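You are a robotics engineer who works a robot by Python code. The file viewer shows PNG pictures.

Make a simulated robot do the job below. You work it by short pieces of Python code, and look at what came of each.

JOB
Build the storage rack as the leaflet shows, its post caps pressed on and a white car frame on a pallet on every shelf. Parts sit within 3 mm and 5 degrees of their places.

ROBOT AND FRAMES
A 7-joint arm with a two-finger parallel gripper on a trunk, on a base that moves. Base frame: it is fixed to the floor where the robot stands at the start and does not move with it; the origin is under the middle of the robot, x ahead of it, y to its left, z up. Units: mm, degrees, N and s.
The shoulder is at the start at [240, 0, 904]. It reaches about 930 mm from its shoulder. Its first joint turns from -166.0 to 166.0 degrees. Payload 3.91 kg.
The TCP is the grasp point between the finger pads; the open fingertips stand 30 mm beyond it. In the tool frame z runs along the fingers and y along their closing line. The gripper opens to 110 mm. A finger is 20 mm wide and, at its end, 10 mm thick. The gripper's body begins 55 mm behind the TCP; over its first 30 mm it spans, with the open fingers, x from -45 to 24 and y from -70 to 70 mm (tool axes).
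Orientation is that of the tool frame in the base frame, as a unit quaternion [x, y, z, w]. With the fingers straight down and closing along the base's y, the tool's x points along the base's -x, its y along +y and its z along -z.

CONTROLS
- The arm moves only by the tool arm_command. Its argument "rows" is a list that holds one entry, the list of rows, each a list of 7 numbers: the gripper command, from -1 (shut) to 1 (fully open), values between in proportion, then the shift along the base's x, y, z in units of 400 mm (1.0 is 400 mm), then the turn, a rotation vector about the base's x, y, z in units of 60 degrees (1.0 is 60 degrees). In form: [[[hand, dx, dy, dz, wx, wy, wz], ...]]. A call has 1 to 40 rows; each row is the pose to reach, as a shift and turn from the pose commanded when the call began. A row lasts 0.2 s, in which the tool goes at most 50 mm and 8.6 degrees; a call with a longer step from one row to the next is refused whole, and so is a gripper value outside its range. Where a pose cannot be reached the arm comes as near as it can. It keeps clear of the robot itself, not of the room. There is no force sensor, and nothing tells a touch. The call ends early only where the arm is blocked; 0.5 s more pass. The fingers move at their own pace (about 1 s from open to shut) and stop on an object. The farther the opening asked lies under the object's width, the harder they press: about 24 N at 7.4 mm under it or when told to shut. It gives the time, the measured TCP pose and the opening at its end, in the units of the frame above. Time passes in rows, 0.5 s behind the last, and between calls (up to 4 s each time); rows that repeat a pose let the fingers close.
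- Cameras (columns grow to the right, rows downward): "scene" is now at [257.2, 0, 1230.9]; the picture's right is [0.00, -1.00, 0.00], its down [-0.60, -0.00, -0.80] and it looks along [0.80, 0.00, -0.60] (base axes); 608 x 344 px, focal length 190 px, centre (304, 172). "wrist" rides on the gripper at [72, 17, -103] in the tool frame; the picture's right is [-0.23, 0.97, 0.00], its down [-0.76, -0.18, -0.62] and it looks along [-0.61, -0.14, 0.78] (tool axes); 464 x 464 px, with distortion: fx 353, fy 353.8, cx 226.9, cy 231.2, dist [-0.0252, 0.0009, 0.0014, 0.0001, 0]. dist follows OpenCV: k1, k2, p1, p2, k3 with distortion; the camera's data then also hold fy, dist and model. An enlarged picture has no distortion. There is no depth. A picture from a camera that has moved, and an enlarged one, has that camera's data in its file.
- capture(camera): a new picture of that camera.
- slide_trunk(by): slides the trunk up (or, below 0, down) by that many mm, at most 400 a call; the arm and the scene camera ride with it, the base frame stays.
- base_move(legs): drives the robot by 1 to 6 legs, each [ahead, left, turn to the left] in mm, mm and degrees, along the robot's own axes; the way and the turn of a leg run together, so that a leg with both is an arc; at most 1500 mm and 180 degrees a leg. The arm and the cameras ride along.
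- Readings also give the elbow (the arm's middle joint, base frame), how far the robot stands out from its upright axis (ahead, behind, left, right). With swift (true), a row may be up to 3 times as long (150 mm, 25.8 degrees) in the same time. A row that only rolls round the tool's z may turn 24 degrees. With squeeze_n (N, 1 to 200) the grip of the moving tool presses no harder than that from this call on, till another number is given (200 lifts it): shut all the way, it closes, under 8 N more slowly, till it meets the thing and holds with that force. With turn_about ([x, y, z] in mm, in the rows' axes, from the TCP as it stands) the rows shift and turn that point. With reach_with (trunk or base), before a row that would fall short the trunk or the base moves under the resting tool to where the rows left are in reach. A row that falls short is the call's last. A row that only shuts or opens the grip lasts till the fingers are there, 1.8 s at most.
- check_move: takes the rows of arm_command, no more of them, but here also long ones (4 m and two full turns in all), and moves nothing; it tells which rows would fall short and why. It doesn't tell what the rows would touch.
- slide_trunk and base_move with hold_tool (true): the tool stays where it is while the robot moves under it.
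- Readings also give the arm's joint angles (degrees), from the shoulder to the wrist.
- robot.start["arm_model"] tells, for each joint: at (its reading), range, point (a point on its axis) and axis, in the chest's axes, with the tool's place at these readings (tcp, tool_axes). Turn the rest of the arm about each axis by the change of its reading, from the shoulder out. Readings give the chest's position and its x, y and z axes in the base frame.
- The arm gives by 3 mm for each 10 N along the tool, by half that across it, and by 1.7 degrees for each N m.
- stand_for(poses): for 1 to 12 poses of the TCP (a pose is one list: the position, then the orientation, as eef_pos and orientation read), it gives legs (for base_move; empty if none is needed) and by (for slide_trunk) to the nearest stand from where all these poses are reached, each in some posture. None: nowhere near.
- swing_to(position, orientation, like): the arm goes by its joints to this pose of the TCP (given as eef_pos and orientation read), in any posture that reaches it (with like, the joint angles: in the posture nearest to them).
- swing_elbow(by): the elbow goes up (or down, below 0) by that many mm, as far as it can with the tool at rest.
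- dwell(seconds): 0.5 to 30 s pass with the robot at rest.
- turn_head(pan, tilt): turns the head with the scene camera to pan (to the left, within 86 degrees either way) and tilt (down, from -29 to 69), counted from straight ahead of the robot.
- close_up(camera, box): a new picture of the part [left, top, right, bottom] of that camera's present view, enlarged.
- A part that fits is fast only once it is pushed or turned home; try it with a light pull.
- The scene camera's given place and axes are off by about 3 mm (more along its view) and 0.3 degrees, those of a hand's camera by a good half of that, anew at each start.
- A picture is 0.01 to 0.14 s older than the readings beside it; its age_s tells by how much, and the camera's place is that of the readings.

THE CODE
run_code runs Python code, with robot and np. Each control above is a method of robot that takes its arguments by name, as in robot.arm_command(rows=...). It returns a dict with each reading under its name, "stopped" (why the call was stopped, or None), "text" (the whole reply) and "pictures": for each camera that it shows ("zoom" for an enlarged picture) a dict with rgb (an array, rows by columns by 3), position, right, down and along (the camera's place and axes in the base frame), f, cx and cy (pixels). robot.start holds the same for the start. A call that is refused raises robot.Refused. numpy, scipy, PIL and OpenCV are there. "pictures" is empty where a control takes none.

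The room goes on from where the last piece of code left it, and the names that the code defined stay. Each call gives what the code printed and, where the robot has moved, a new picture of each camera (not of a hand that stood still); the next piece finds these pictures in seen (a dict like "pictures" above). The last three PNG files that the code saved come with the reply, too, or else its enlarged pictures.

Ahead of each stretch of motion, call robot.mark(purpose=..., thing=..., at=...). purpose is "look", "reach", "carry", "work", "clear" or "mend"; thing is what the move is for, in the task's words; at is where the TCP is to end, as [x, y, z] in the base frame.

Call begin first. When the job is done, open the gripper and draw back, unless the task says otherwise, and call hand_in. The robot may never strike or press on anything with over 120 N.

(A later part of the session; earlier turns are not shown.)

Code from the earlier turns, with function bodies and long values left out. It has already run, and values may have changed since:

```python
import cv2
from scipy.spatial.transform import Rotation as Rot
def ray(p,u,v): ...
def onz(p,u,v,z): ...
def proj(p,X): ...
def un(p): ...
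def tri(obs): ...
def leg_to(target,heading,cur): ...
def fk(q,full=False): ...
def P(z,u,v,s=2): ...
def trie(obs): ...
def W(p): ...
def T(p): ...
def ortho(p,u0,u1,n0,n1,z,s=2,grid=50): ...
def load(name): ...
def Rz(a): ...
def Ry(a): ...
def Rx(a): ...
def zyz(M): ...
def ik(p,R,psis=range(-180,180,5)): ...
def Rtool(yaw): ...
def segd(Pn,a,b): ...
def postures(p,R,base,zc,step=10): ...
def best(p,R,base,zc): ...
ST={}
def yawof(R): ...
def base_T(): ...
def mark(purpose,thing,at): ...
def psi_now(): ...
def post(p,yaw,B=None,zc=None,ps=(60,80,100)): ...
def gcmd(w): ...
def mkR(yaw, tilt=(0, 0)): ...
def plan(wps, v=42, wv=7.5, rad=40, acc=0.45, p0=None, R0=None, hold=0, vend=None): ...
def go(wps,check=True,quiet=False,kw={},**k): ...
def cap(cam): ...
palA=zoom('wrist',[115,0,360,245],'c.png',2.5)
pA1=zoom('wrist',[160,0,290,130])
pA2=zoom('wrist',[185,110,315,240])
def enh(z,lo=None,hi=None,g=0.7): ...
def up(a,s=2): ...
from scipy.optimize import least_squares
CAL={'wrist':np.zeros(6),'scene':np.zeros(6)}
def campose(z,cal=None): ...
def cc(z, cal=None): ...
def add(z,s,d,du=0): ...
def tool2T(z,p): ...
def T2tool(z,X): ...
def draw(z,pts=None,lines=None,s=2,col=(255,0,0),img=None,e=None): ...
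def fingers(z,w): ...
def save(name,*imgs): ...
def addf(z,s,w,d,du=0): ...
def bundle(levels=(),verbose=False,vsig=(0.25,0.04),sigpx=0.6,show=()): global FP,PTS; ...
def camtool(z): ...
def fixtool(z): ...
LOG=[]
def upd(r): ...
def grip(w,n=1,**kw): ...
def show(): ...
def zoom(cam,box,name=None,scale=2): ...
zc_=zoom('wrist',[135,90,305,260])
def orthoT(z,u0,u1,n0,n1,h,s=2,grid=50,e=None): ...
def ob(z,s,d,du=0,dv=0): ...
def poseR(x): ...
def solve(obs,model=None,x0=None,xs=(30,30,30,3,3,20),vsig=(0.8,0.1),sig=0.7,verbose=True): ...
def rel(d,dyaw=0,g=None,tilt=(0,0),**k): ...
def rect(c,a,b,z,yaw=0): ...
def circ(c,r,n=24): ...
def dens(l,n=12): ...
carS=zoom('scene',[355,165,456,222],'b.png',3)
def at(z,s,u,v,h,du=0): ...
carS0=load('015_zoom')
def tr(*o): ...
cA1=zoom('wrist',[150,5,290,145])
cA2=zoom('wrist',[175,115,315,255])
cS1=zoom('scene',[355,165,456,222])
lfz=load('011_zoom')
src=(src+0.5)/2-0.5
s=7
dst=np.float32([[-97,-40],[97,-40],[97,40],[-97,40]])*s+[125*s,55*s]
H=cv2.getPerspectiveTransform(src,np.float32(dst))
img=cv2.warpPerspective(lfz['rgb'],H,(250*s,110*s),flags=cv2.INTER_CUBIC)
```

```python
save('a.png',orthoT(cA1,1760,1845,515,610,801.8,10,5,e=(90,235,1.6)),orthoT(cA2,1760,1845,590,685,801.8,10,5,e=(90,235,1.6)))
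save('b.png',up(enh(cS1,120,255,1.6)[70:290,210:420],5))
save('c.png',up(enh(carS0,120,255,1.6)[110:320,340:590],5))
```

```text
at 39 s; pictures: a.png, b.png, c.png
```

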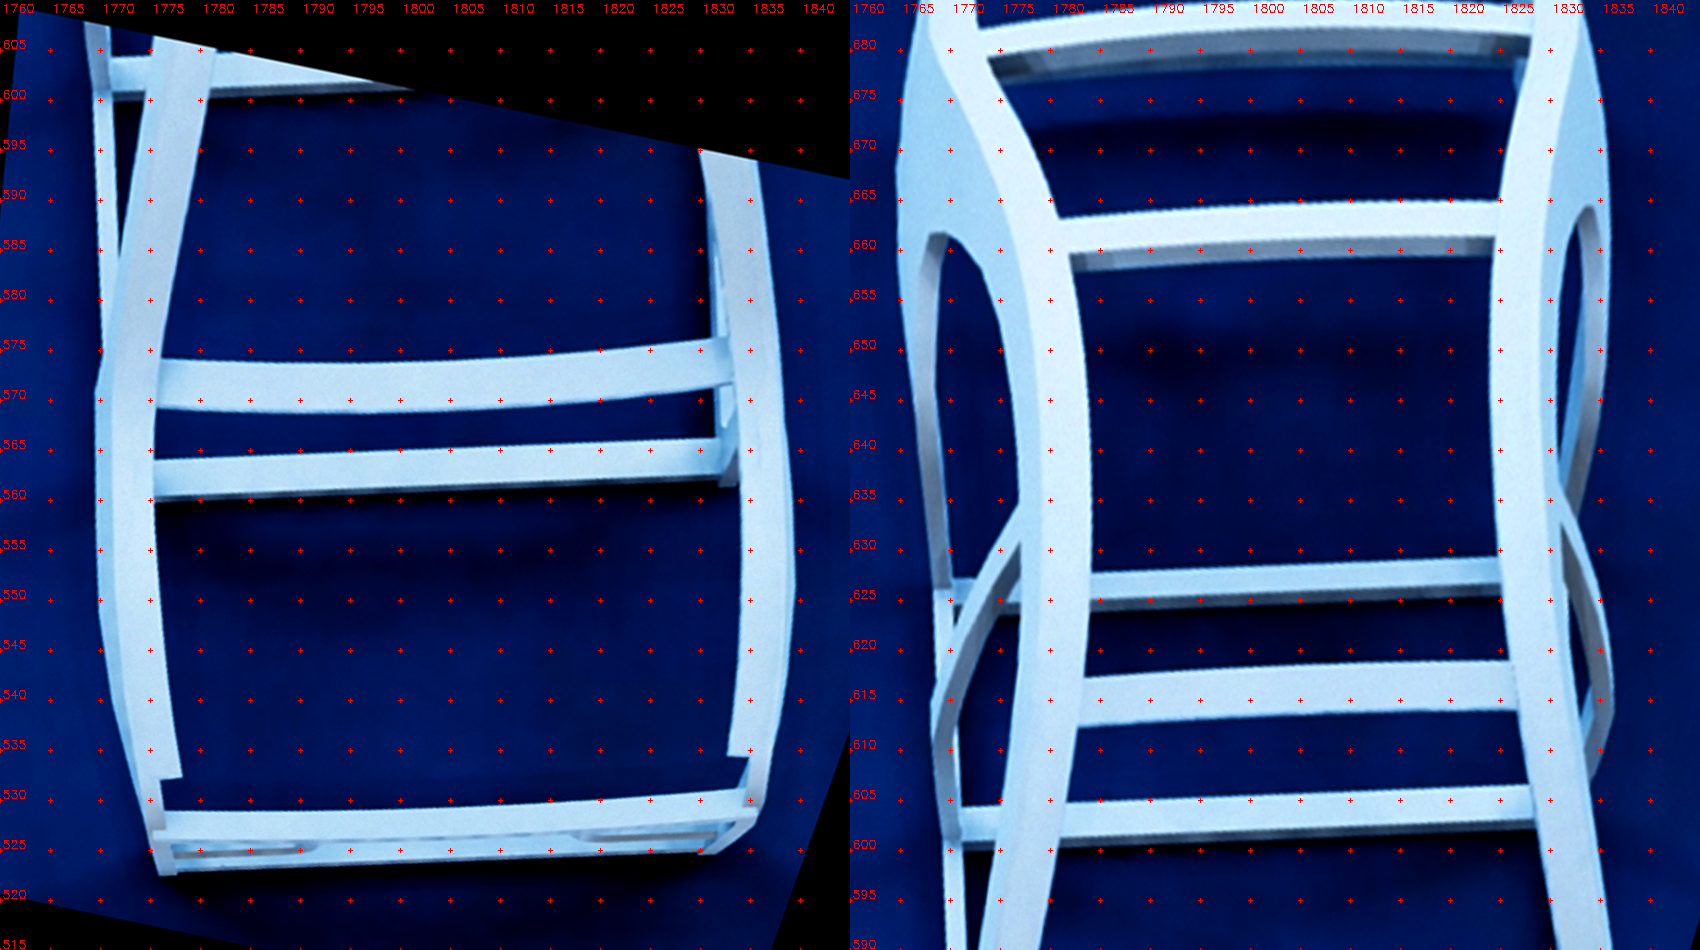

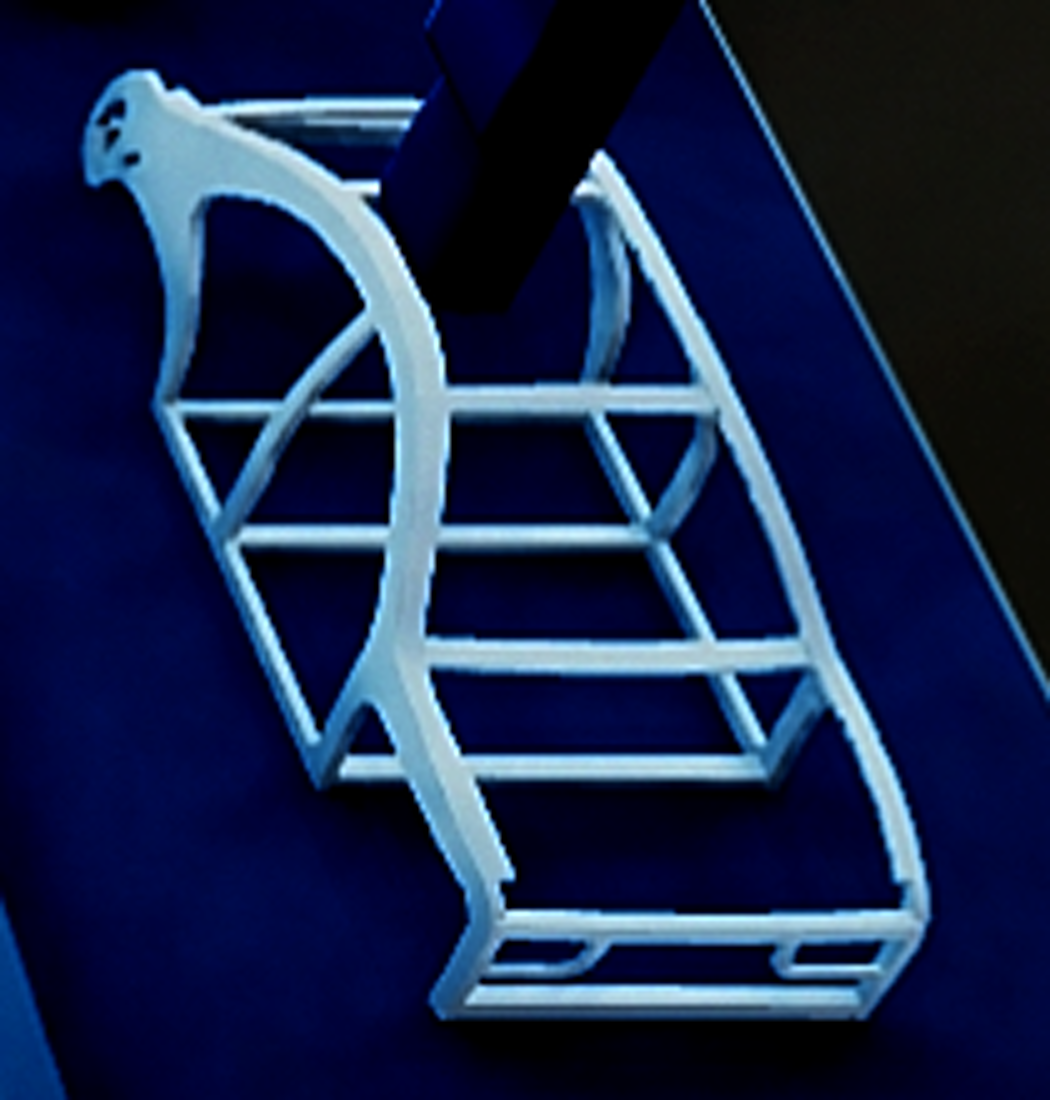

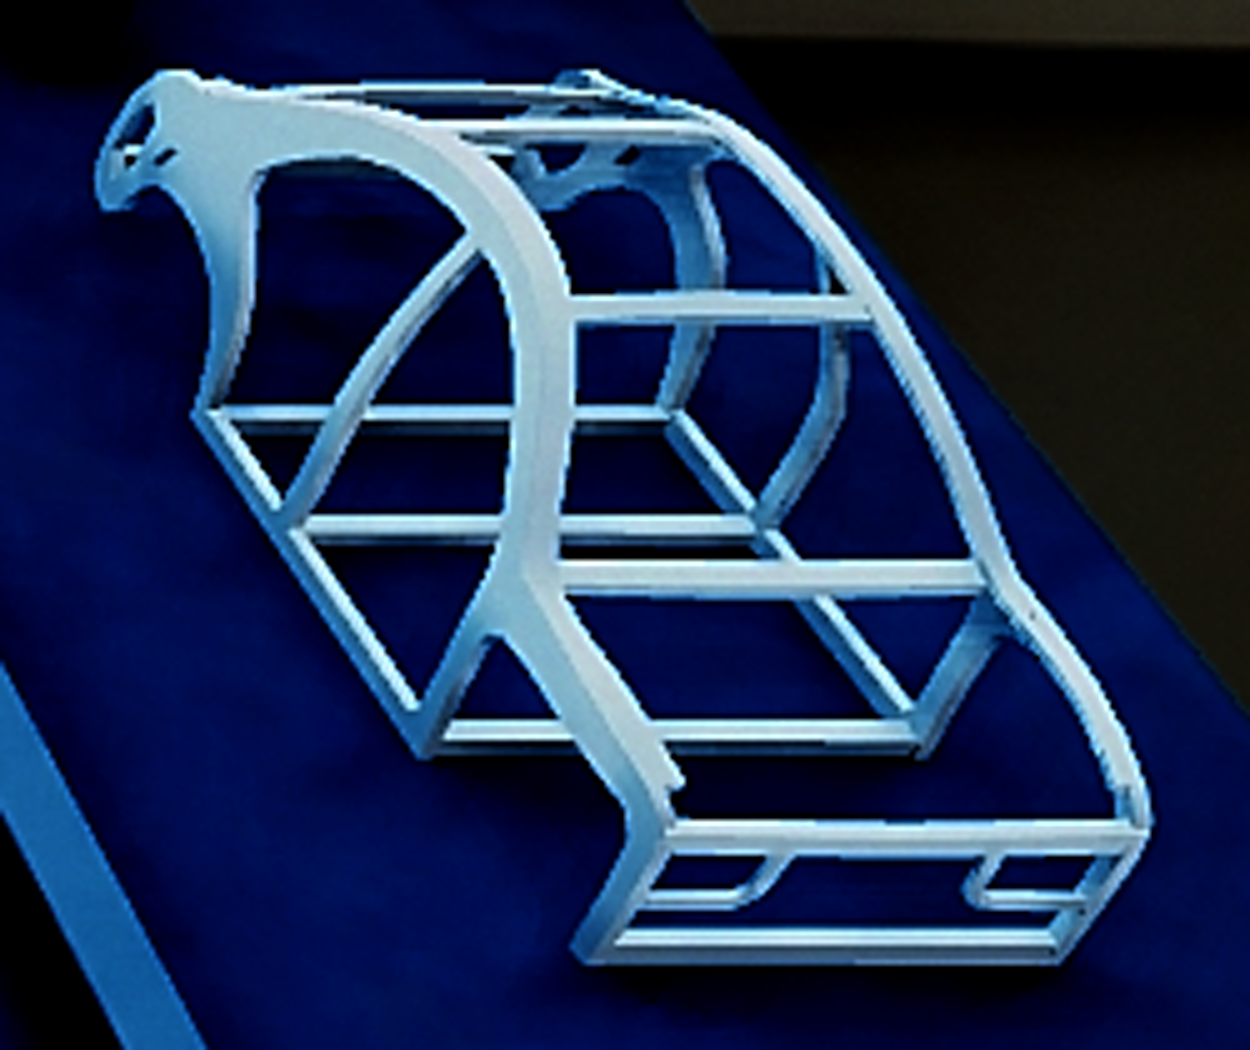

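```python
mark('reach','first car frame',[1800.7,603.7,831])
go([((1800.7,603.7,892),92.2,88),((1800.7,603.7,872),92.2,88)],v=30,rad=20,check=False)
cA3=zoom('wrist',[90,0,380,290],'b.png',2.5)
save('a.png',orthoT(cA3,1755,1850,545,645,801.8,10,5,e=(90,235,1.6)))
```

```text
t 40.9 p [1802.88  604.01  872.66] eef [1803.22  603.74  874.  ] yaw 92.05 zaxis deg [-0.08  0.17] w 88.4 | q [ 14.  88.  96.  53.  88.  84. 114.] elb [1497.  413. 1119.] chest z 1133.8 stopped None
at 41 s; pictures: scene, wrist, b.png, a.png
```

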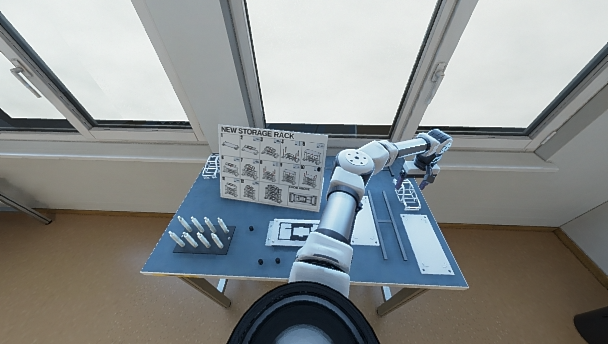

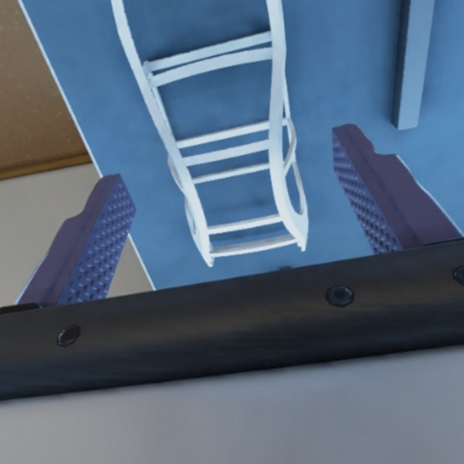

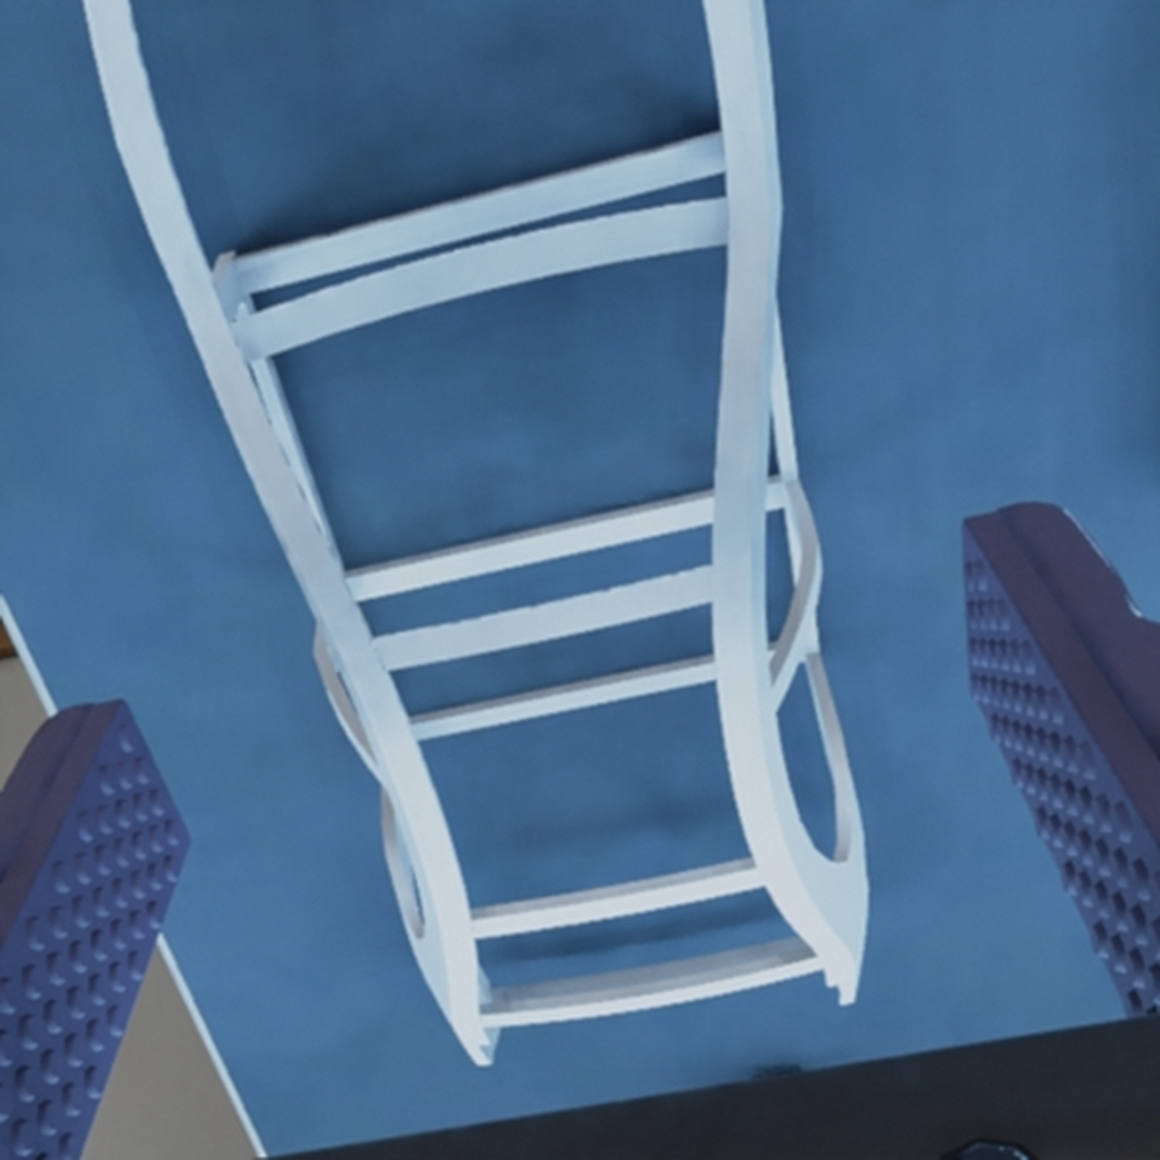

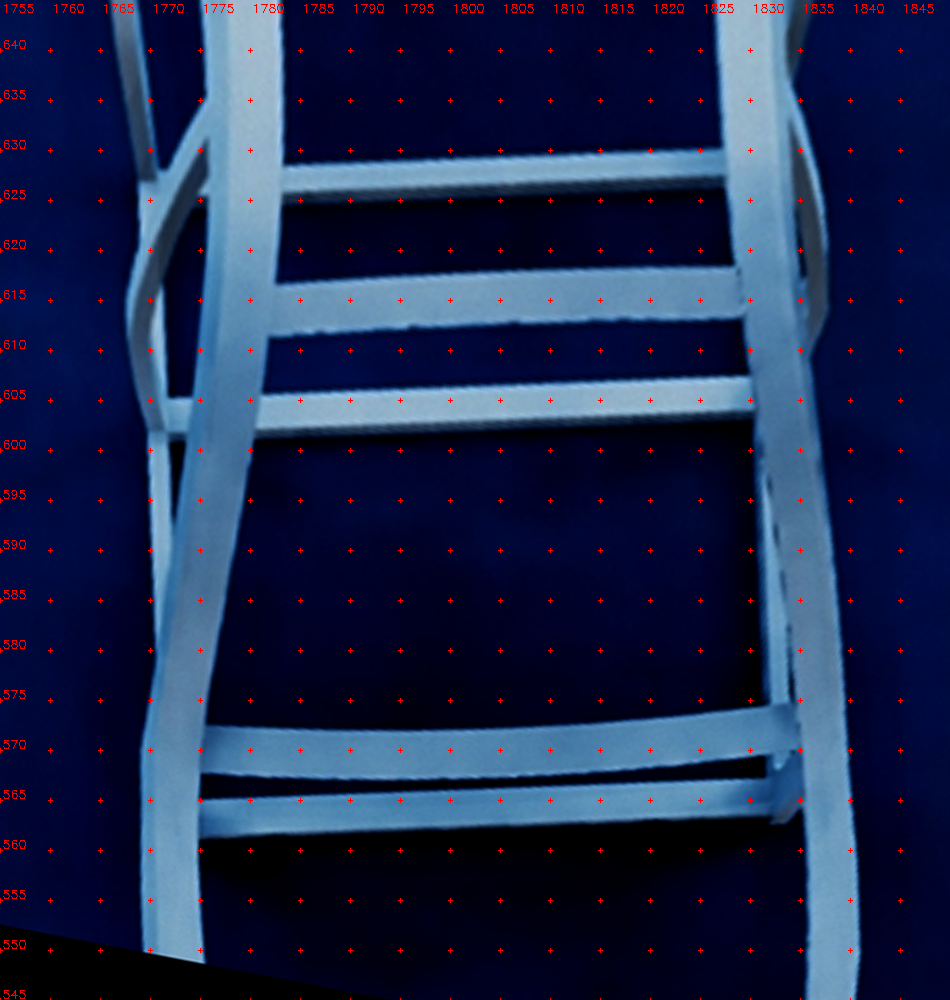

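```python
ST['cp']=ST['p'].copy(); ST['cR']=ST['R'].copy()
def run(rows,quiet=False,**kw):
    r=upd(robot.arm_command(rows=[rows],**kw)); l=np.array(rows[-1])
    ST['cp']=ST['cp']+T(l[1:4]*400); ST['cR']=Rot.from_rotvec(T(np.radians(l[4:7]*60))).as_matrix()@ST['cR']
    e=ST['p']-ST['cp']; er=np.degrees(Rot.from_matrix(ST['R']@ST['cR'].T).as_rotvec())
    LOG.append((ST['cp'].copy(),e,ST['pe']-ST['cp'],er))
    if not quiet: show(); print('   meas-cmd',e,'eef-cmd',ST['pe']-ST['cp'],'rot',er)
    return r
def go(wps,check=False,quiet=False,kw={},**k):
    rows=plan(wps,**k); assert len(rows)<=40,len(rows)
    if check:
        c=robot.check_move(rows=[rows])
        if 'every row is in reach' not in c['text']: print('check:',c['text']); raise RuntimeError('not in reach')
    r=run(rows,quiet,**kw); ST['g']=wps[-1][2]
    return r
go([((1801.2,604.5,855),92.2,84),((1801.2,604.5,830.9),92.2,80)],v=25,rad=10)
cA4=zoom('wrist',[90,0,380,290],'a.png',2.5)
```

```text
t 42.5 p [1801.12  602.73  829.06] eef [1800.42  603.51  831.  ] yaw 92.55 zaxis deg [-0.02  0.08] w 84.3 | q [ 14.  84.  98.  51.  90.  80. 114.] elb [1499.  411. 1095.] chest z 1133.7 stopped None
   meas-cmd [-0.08 -1.77 -1.84] eef-cmd [-0.78 -0.99  0.1 ] rot [0.08 0.02 0.35]
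at 43 s; pictures: scene, wrist, a.png
```

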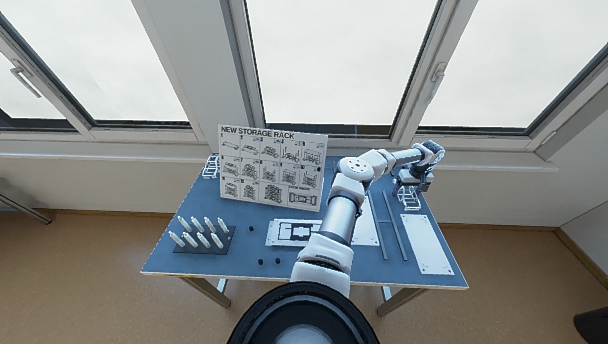

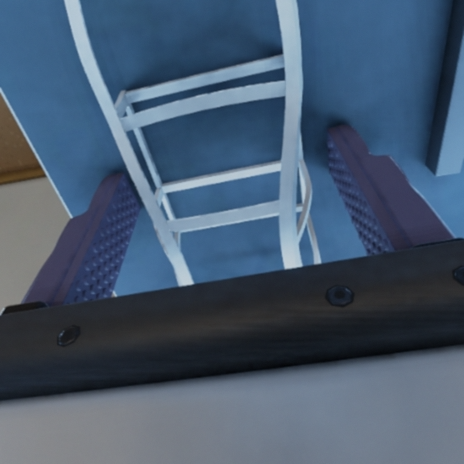

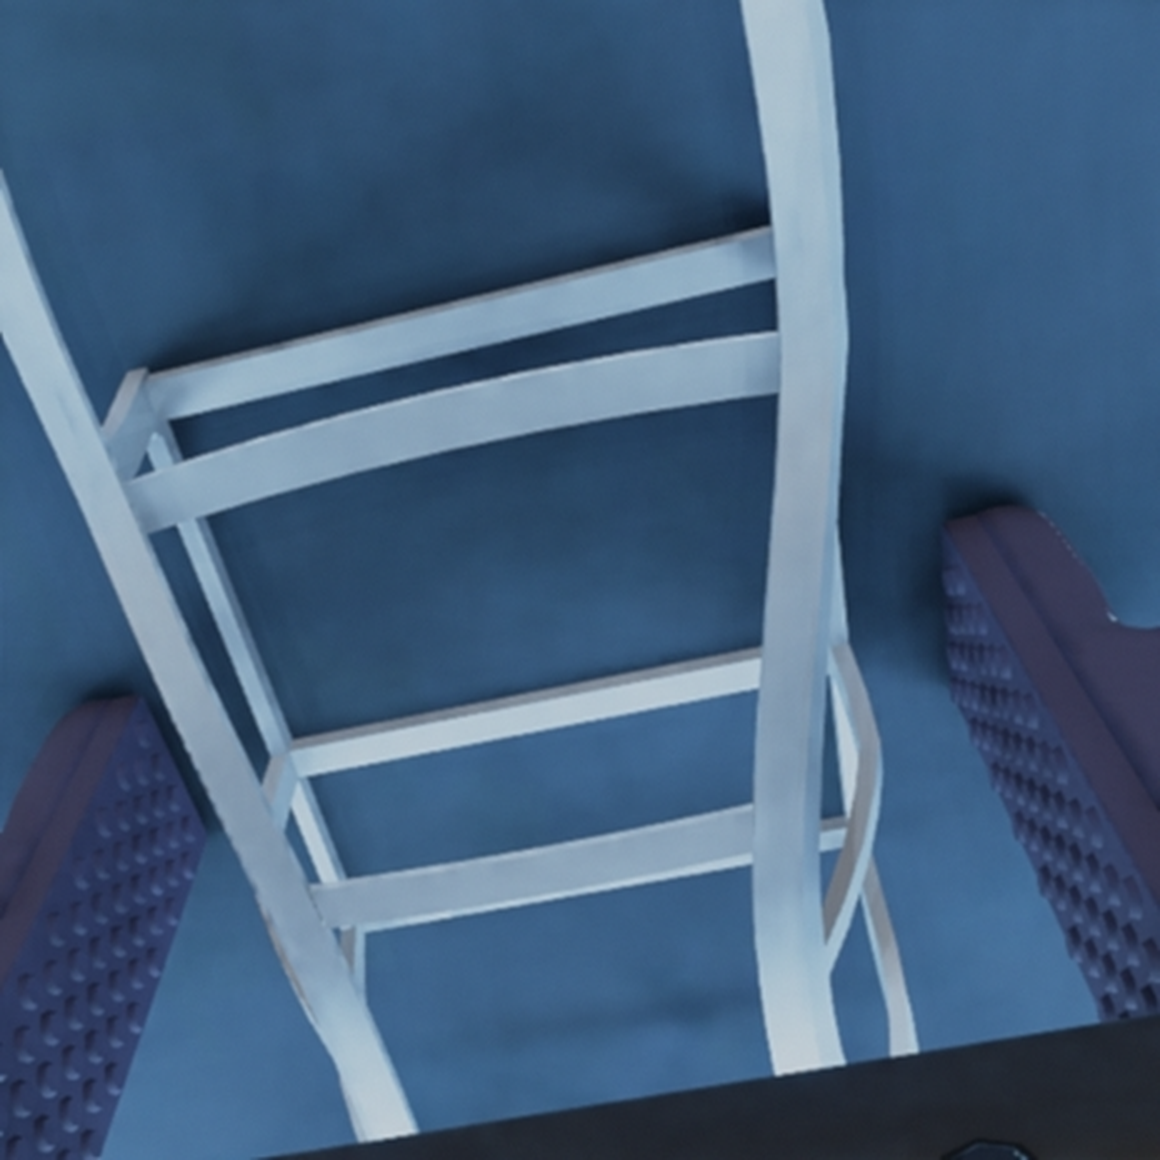

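```python
save('a.png',orthoT(cA4,1755,1850,545,645,801.8,10,5,e=(60,215,1.3)))
```

```text
at 43 s; pictures: a.png
```

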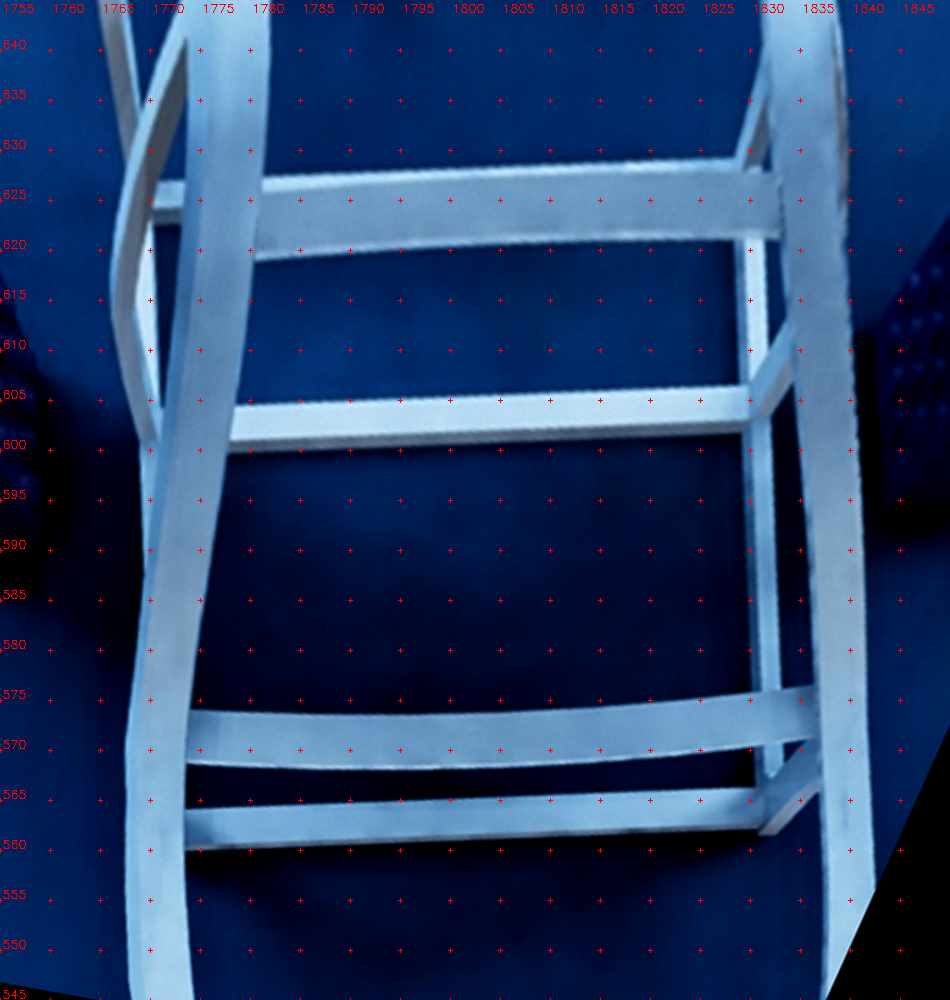

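```python
def grip(w,n=1,d=None,**kw):
    row=[gcmd(w),*([0,0,0] if d is None else [float(v) for v in W(d)/400]),0,0,0]
    r=run([row]*(n if d is None else n+1),True,**kw); ST['g']=w; print('grip',w,'->',ST['w'],r['stopped'],ST['p']); return r
grip(57,d=[-0.5,0.6,0.8])
cA5=zoom('wrist',[90,0,380,290])
if 59<ST['w']<65:
    mark('carry','first car frame',[1365.2,405,851.5])
    go([rel([0,-5,90]),((1560,460,935),145,57),((1365.2,405,915),180,57),((1365.2,405,885),180,57)],rad=[60,100,25],check=True)
    cA6=zoom('wrist',[90,0,380,290],'a.png',2.5); cS6=zoom('scene',[252,200,353,257],'b.png',3)
```

```text
grip 57 -> 63.0 None [1799.93  605.96  830.85]
t 46.8 p [1361.77  402.05  883.28] eef [1363.04  402.88  884.3 ] yaw 179.53 zaxis deg [0.26 0.17] w 62.4 | q [-70.  94. 100. 135.  94.  80.  27.] elb [1059.  209. 1153.] chest z 1133.5 stopped None
   meas-cmd [-4.19 -2.09 -2.57] eef-cmd [-2.93 -1.26 -1.55] rot [ 0.17 -0.11 -0.05]
at 47 s; pictures: scene, wrist, a.png, b.png
```

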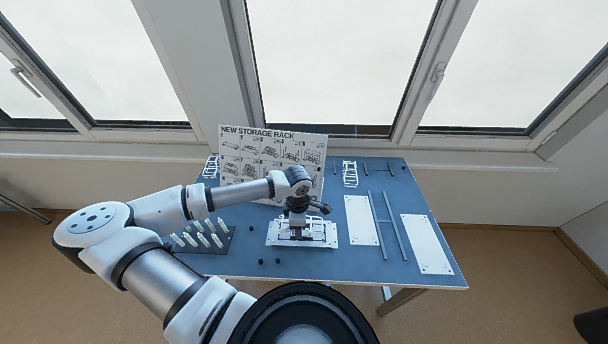

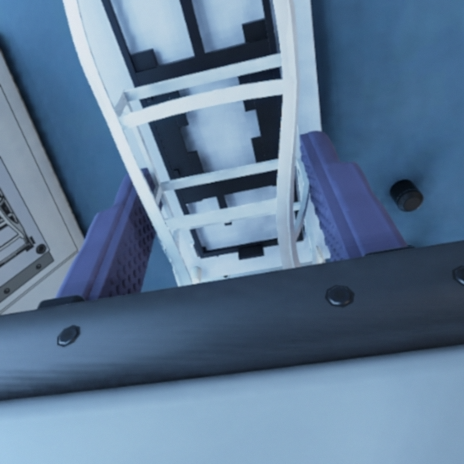

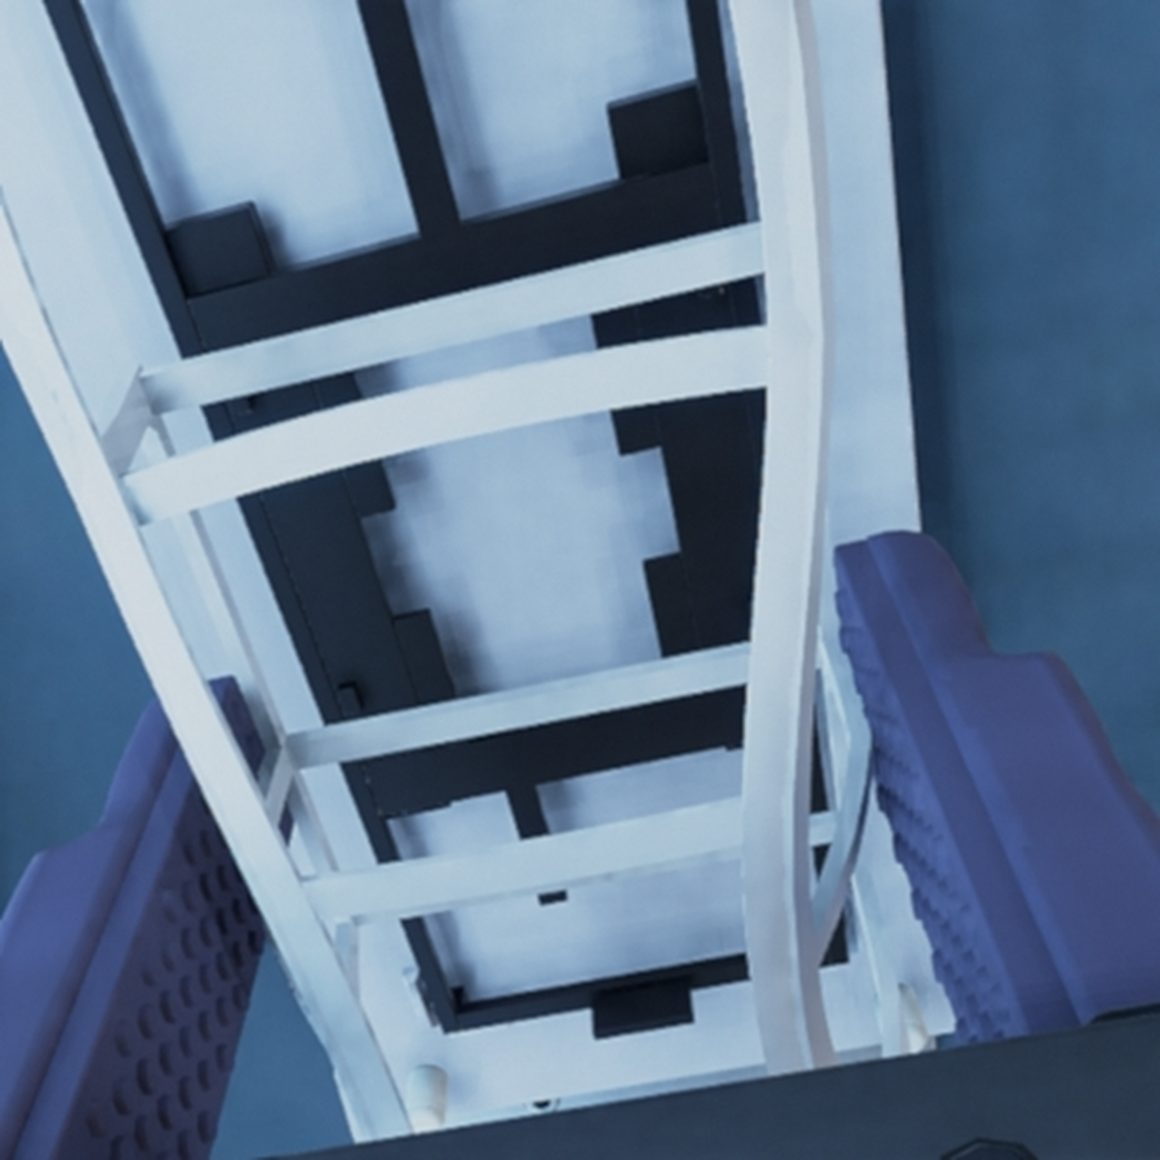

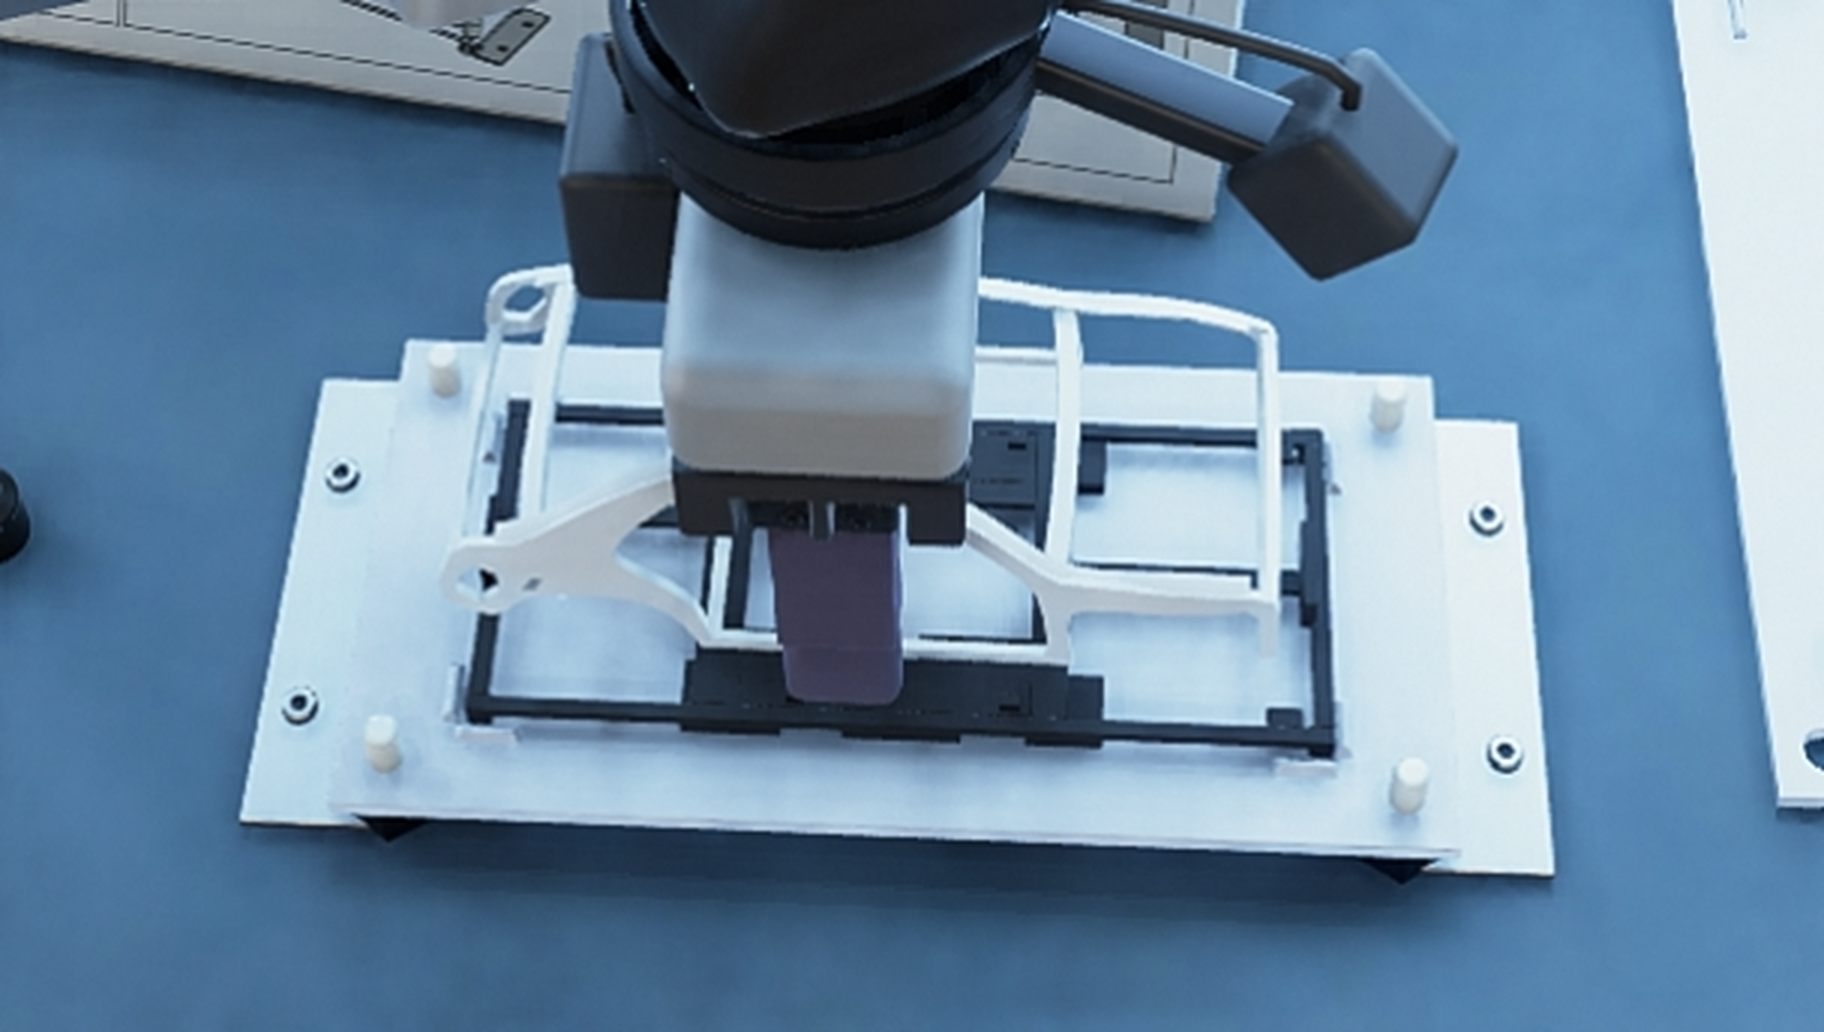

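```python
from scipy.ndimage import map_coordinates, gaussian_filter
def seg(a,b,inside,pol,sym=False,step=1.5):
    # inside: direction (object axes) toward the material; pol +1: material brighter, -1: darker, 0: either
    out=[]
    for sy in ((1,-1) if sym else (1,)):
        m=np.array([1,sy,1.]);A=np.array(a,float)*m;B=np.array(b,float)*m;L=np.linalg.norm(B-A);n=max(2,int(L/step))
        for t in (np.arange(n)+0.5)/n: out.append(np.r_[A+(B-A)*t,(B-A)/L,np.array(inside,float)*m,pol])
    return out
def vkey(z): return (z['cam'],)+tuple(np.round(np.array(z['position'])))
def efit(items,objs,vsig=(1.0,0.1),radii=(2.5,1.2,0.6,0.4),thr=4,pts=(),verbose=True,sig=0.25):
    # items: (picture, object name, model samples); objs: name -> (x0, sigma6); 'W' is the fixed world
    on=list(objs); views=sorted({vkey(it[0]) for it in items}|{vkey(o[0]) for o in pts}); no=len(on)
    x0=np.r_[np.ravel([objs[k][0] for k in on]),np.zeros(6*len(views))].astype(float); xs=np.r_[np.ravel([objs[k][1] for k in on]),np.tile([vsig[0]]*3+[vsig[1]]*3,len(views))]
    def cam(z,x): j=6*(no+views.index(vkey(z))); return cc(z,CAL[z['cam']]+x[j:j+6])
    def tw(nm,x,Pm,vec=False):
        if nm=='W': return Pm
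        y=x[6*on.index(nm):6*on.index(nm)+6]; return Pm@poseR(y).T+(0 if vec else y[:3])
    x=x0.copy()
    for rad in radii:
        M=[]
        for z,nm,mod in items:
            mod=np.array(mod); c=cam(z,x); X=tw(nm,x,mod[:,:3]); uv=proj(c,X)
            if 'gray' not in z: z['gray']=gaussian_filter(z['rgb'].astype(float)@[0.5,0.35,0.15],0.7)
            t=proj(c,X+0.5*tw(nm,x,mod[:,3:6],True))-uv; t/=np.linalg.norm(t,axis=1)[:,None]; nn=np.c_[-t[:,1],t[:,0]]
            ins=proj(c,X+0.5*tw(nm,x,mod[:,6:9],True))-uv; nn*=np.sign((nn*ins).sum(1))[:,None]
            ppm=c['f']/np.mean((X-c['position'])@c['along']); R=max(rad*ppm,1.5); s=np.arange(-R-1,R+1.01,0.25)
            H,Wd=z['gray'].shape; ok=(uv[:,0]>R+2)&(uv[:,0]<Wd-R-3)&(uv[:,1]>R+2)&(uv[:,1]<H-R-3)
            prof=0
            for dt in (-1.5,0,1.5):
                Q=uv[:,None]+nn[:,None]*s[None,:,None]+t[:,None]*dt; prof=prof+map_coordinates(z['gray'],[Q[...,1],Q[...,0]],order=1,mode='nearest')/3
            g=(prof[:,4:]-prof[:,:-4]); sg=s[2:-2]; pol=mod[:,9:10]; g=np.where(pol==0,abs(g),g*pol)
            g=gaussian_filter(g,(0,1.0)); k=g.argmax(1); gm=g.max(1); ok&=(gm>thr)&(k>0)&(k<len(sg)-1); k=np.clip(k,1,len(sg)-2); i=np.arange(len(k))
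            den=g[i,k-1]-2*g[i,k]+g[i,k+1]; off_=sg[k]+0.25*np.where(abs(den)>1e-9,0.5*(g[i,k-1]-g[i,k+1])/np.where(abs(den)>1e-9,den,1),0)
            M.append((z,nm,mod[ok,:3],(uv+nn*off_[:,None])[ok],nn[ok],ppm,len(mod)))
        def er(x): return [((proj(cam(z,x),tw(nm,x,Pm))-q)*nn).sum(1)/ppm if len(Pm) else np.zeros(0) for z,nm,Pm,q,nn,ppm,_ in M]
        def pe(x): return [proj(cam(z,x),tw(nm,x,np.array([Pm],float)))[0]-[u,v] for z,nm,Pm,u,v in pts]
        fs=max(rad/3,0.12)
        def f(x):
            e=np.concatenate(er(x)) if M else np.zeros(0); e=np.sign(e)*fs*np.sqrt(np.log1p((e/fs)**2))
            return np.r_[(x-x0)/xs,e/sig,np.ravel(pe(x))/0.8]
        sol=least_squares(f,x); x=sol.x
    sd=np.sqrt(np.diag(np.linalg.pinv(sol.jac.T@sol.jac)))
    out={k:x[6*i:6*i+6] for i,k in enumerate(on)}
    if verbose:
        for i,k in enumerate(on): print(k,out[k],'sd',sd[6*i:6*i+6])
        print(' views',[(k[0],x[6*(no+j):6*(no+j)+6].round(2).tolist()) for j,k in enumerate(views)])
        print(' edges',[(m[0]['cam'],m[1],f'{(abs(e)<0.25).sum()}/{len(e)}/{m[6]}',round(float(np.median(abs(e))),2) if len(e) else None) for m,e in zip(M,er(x))], 'pts',[float(np.linalg.norm(e).round(1)) for e in pe(x)])
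    out['_cam']=lambda z:cam(z,x); out['_M']=M; out['_tw']=lambda nm,Pm:tw(nm,x,np.array(Pm,float)); out['_items']=items; out['_er']=er(x)
    return out
def edraw(F,z,s=2.5,e=None,lines=()):
    a=up(z['rgb'] if e is None else enh(z,*e),s).copy(); c=F['_cam'](z)
    for (zz,nm,mod),m,err in zip(F['_items'],F['_M'],F['_er']):
        if zz is z:
            for u in (proj(c,F['_tw'](nm,np.array(mod)[:,:3]))+0.5)*s-0.5: cv2.circle(a,tuple(int(v) for v in np.round(u*16)),20,(255,0,0),-1,cv2.LINE_AA,4)
            for u in (m[3][abs(err)<0.25]+0.5)*s-0.5: cv2.circle(a,tuple(int(v) for v in np.round(u*16)),20,(0,255,0),-1,cv2.LINE_AA,4)
    for l in lines: cv2.polylines(a,[np.round(((proj(c,l)+0.5)*s-0.5)*16).astype(np.int32)],False,(255,255,0),1,cv2.LINE_AA,4)
    return a
save('a.png',orthoT(palA,900,980,460,640,805.46,6,5,e=(10,90)))
o1=orthoT(zc_,1330,1420,365,450,863.5,10,5,e=(10,80)); save('b.png',o1)
```

```text
at 47 s; pictures: a.png, b.png
```

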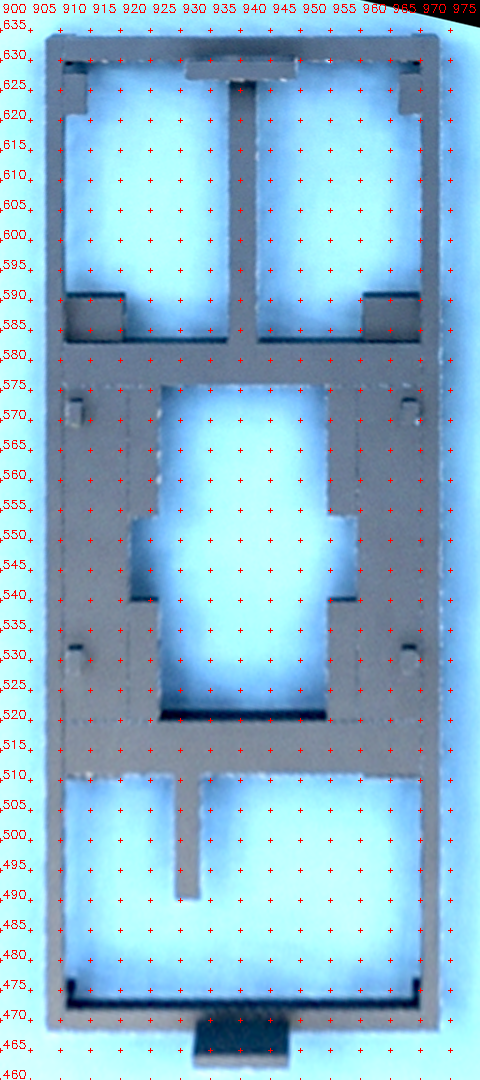

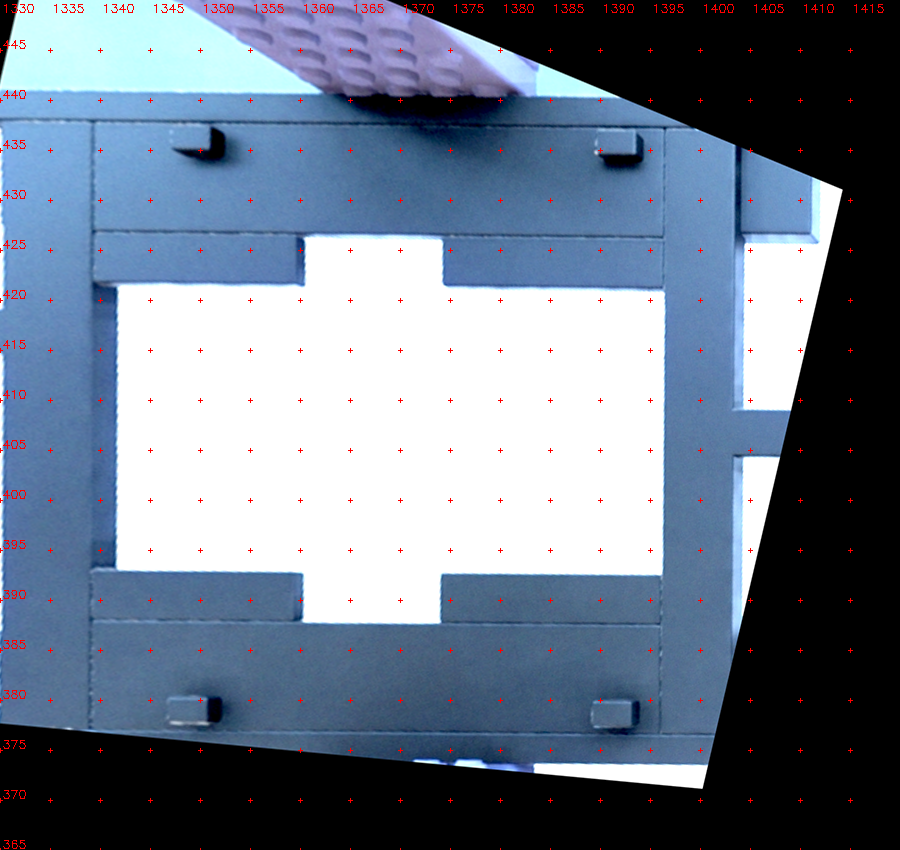

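```python
PALW=(seg((24.9,-13.5,0),(24.9,13.5,0),(1,0,0),-1)+seg((2.8,14.5,0),(2.8,18.5,0),(1,0,0),-1,True,1)+seg((-40,-19,0),(-40,5.5,0),(1,0,0),-1)+seg((-40,12,0),(-40,19,0),(1,0,0),-1)
 +seg((-82.55,10,0),(-82.55,31,0),(1,0,0),-1,True)+seg((-80,32.7,0),(80,32.7,0),(0,-1,0),-1,True,3)
 +seg((4,-14.1,0),(24,-14.1,0),(0,-1,0),-1)+seg((-28,-14.1,0),(-12,-14.1,0),(0,-1,0),-1)+seg((4,13.95,0),(24,13.95,0),(0,1,0),-1)+seg((-28,13.95,0),(-12,13.95,0),(0,1,0),-1)
 +seg((35,2.3,0),(72,2.3,0),(0,-1,0),-1)+seg((-60,11,0),(-41,11,0),(0,-1,0),-1))
CARW=(seg((32.65,-24,0),(32.65,27,0),(1,0,0),1)+seg((-7.7,-21,0),(-7.7,27,0),(1,0,0),1)+seg((-30.7,-17,0),(-30.7,22,0),(1,0,0),1)
 +seg((36.2,-24,0),(36.2,27,0),(-1,0,0),1)+seg((-4.3,-21,0),(-4.3,27,0),(-1,0,0),1)
 +seg((-3,31.55,0),(22,31.55,0),(0,-1,0),1)+seg((-3,29.55,0),(22,29.55,0),(0,1,0),1)+seg((-20,31.55,0),(-14,31.55,0),(0,-1,0),1)+seg((-3,-31.55,0),(8,-31.55,0),(0,1,0),1))
F=efit([(cA4,'car',CARW)],{'car':([1800.6,597.6,801.8,0,0,-87.8],[5,5,1,0.2,0.2,3])},radii=(1,0.6,0.4)); save('b.png',edraw(F,cA4))
print('in tool',T2tool(cA4,F['car'][:3]))
p=ST['p']
F=efit([(cA6,'car',CARW),(cA6,'pal',PALW)],{'car':([p[0]+5.5,p[1],p[2]-28.1,0,0,-0.5],[5,5,0.7,0.4,0.4,3]),'pal':([1371.4,404.9,820.4,0,0,0],[0.3,0.3,0.3,0.1,0.1,0.3])},vsig=(1.2,0.15),radii=(2,1,0.6,0.4))
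save('a.png',edraw(F,cA6)); print('diff',F['pal']-F['car'])
```

```text
car [1800.89  598.1   801.43   -0.05   -0.05  -87.8 ] sd [1.02 1.   0.72 0.18 0.18 0.16]
 views [('wrist', [0.01, 0.22, -0.3, -0.01, 0.01, 0.01])]
 edges [('wrist', 'car', '161/168/201', 0.04)] pts []
in tool [ 4.66  0.43 27.62]
car [1367.22  403.4   852.3     0.13   -0.43   -0.8 ] sd [0.33 0.34 0.4  0.35 0.31 0.21]
pal [1371.42  404.86  820.96    0.03    0.07    0.05] sd [0.29 0.29 0.27 0.09 0.09 0.14]
 views [('wrist', [-0.51, 0.11, 0.64, 0.08, 0.03, 0.04])]
 edges [('wrist', 'car', '109/110/201', 0.05), ('wrist', 'pal', '162/167/262', 0.05)] pts []
diff [  4.21   1.46 -31.34  -0.1    0.49   0.85]
at 47 s; pictures: b.png, a.png
```

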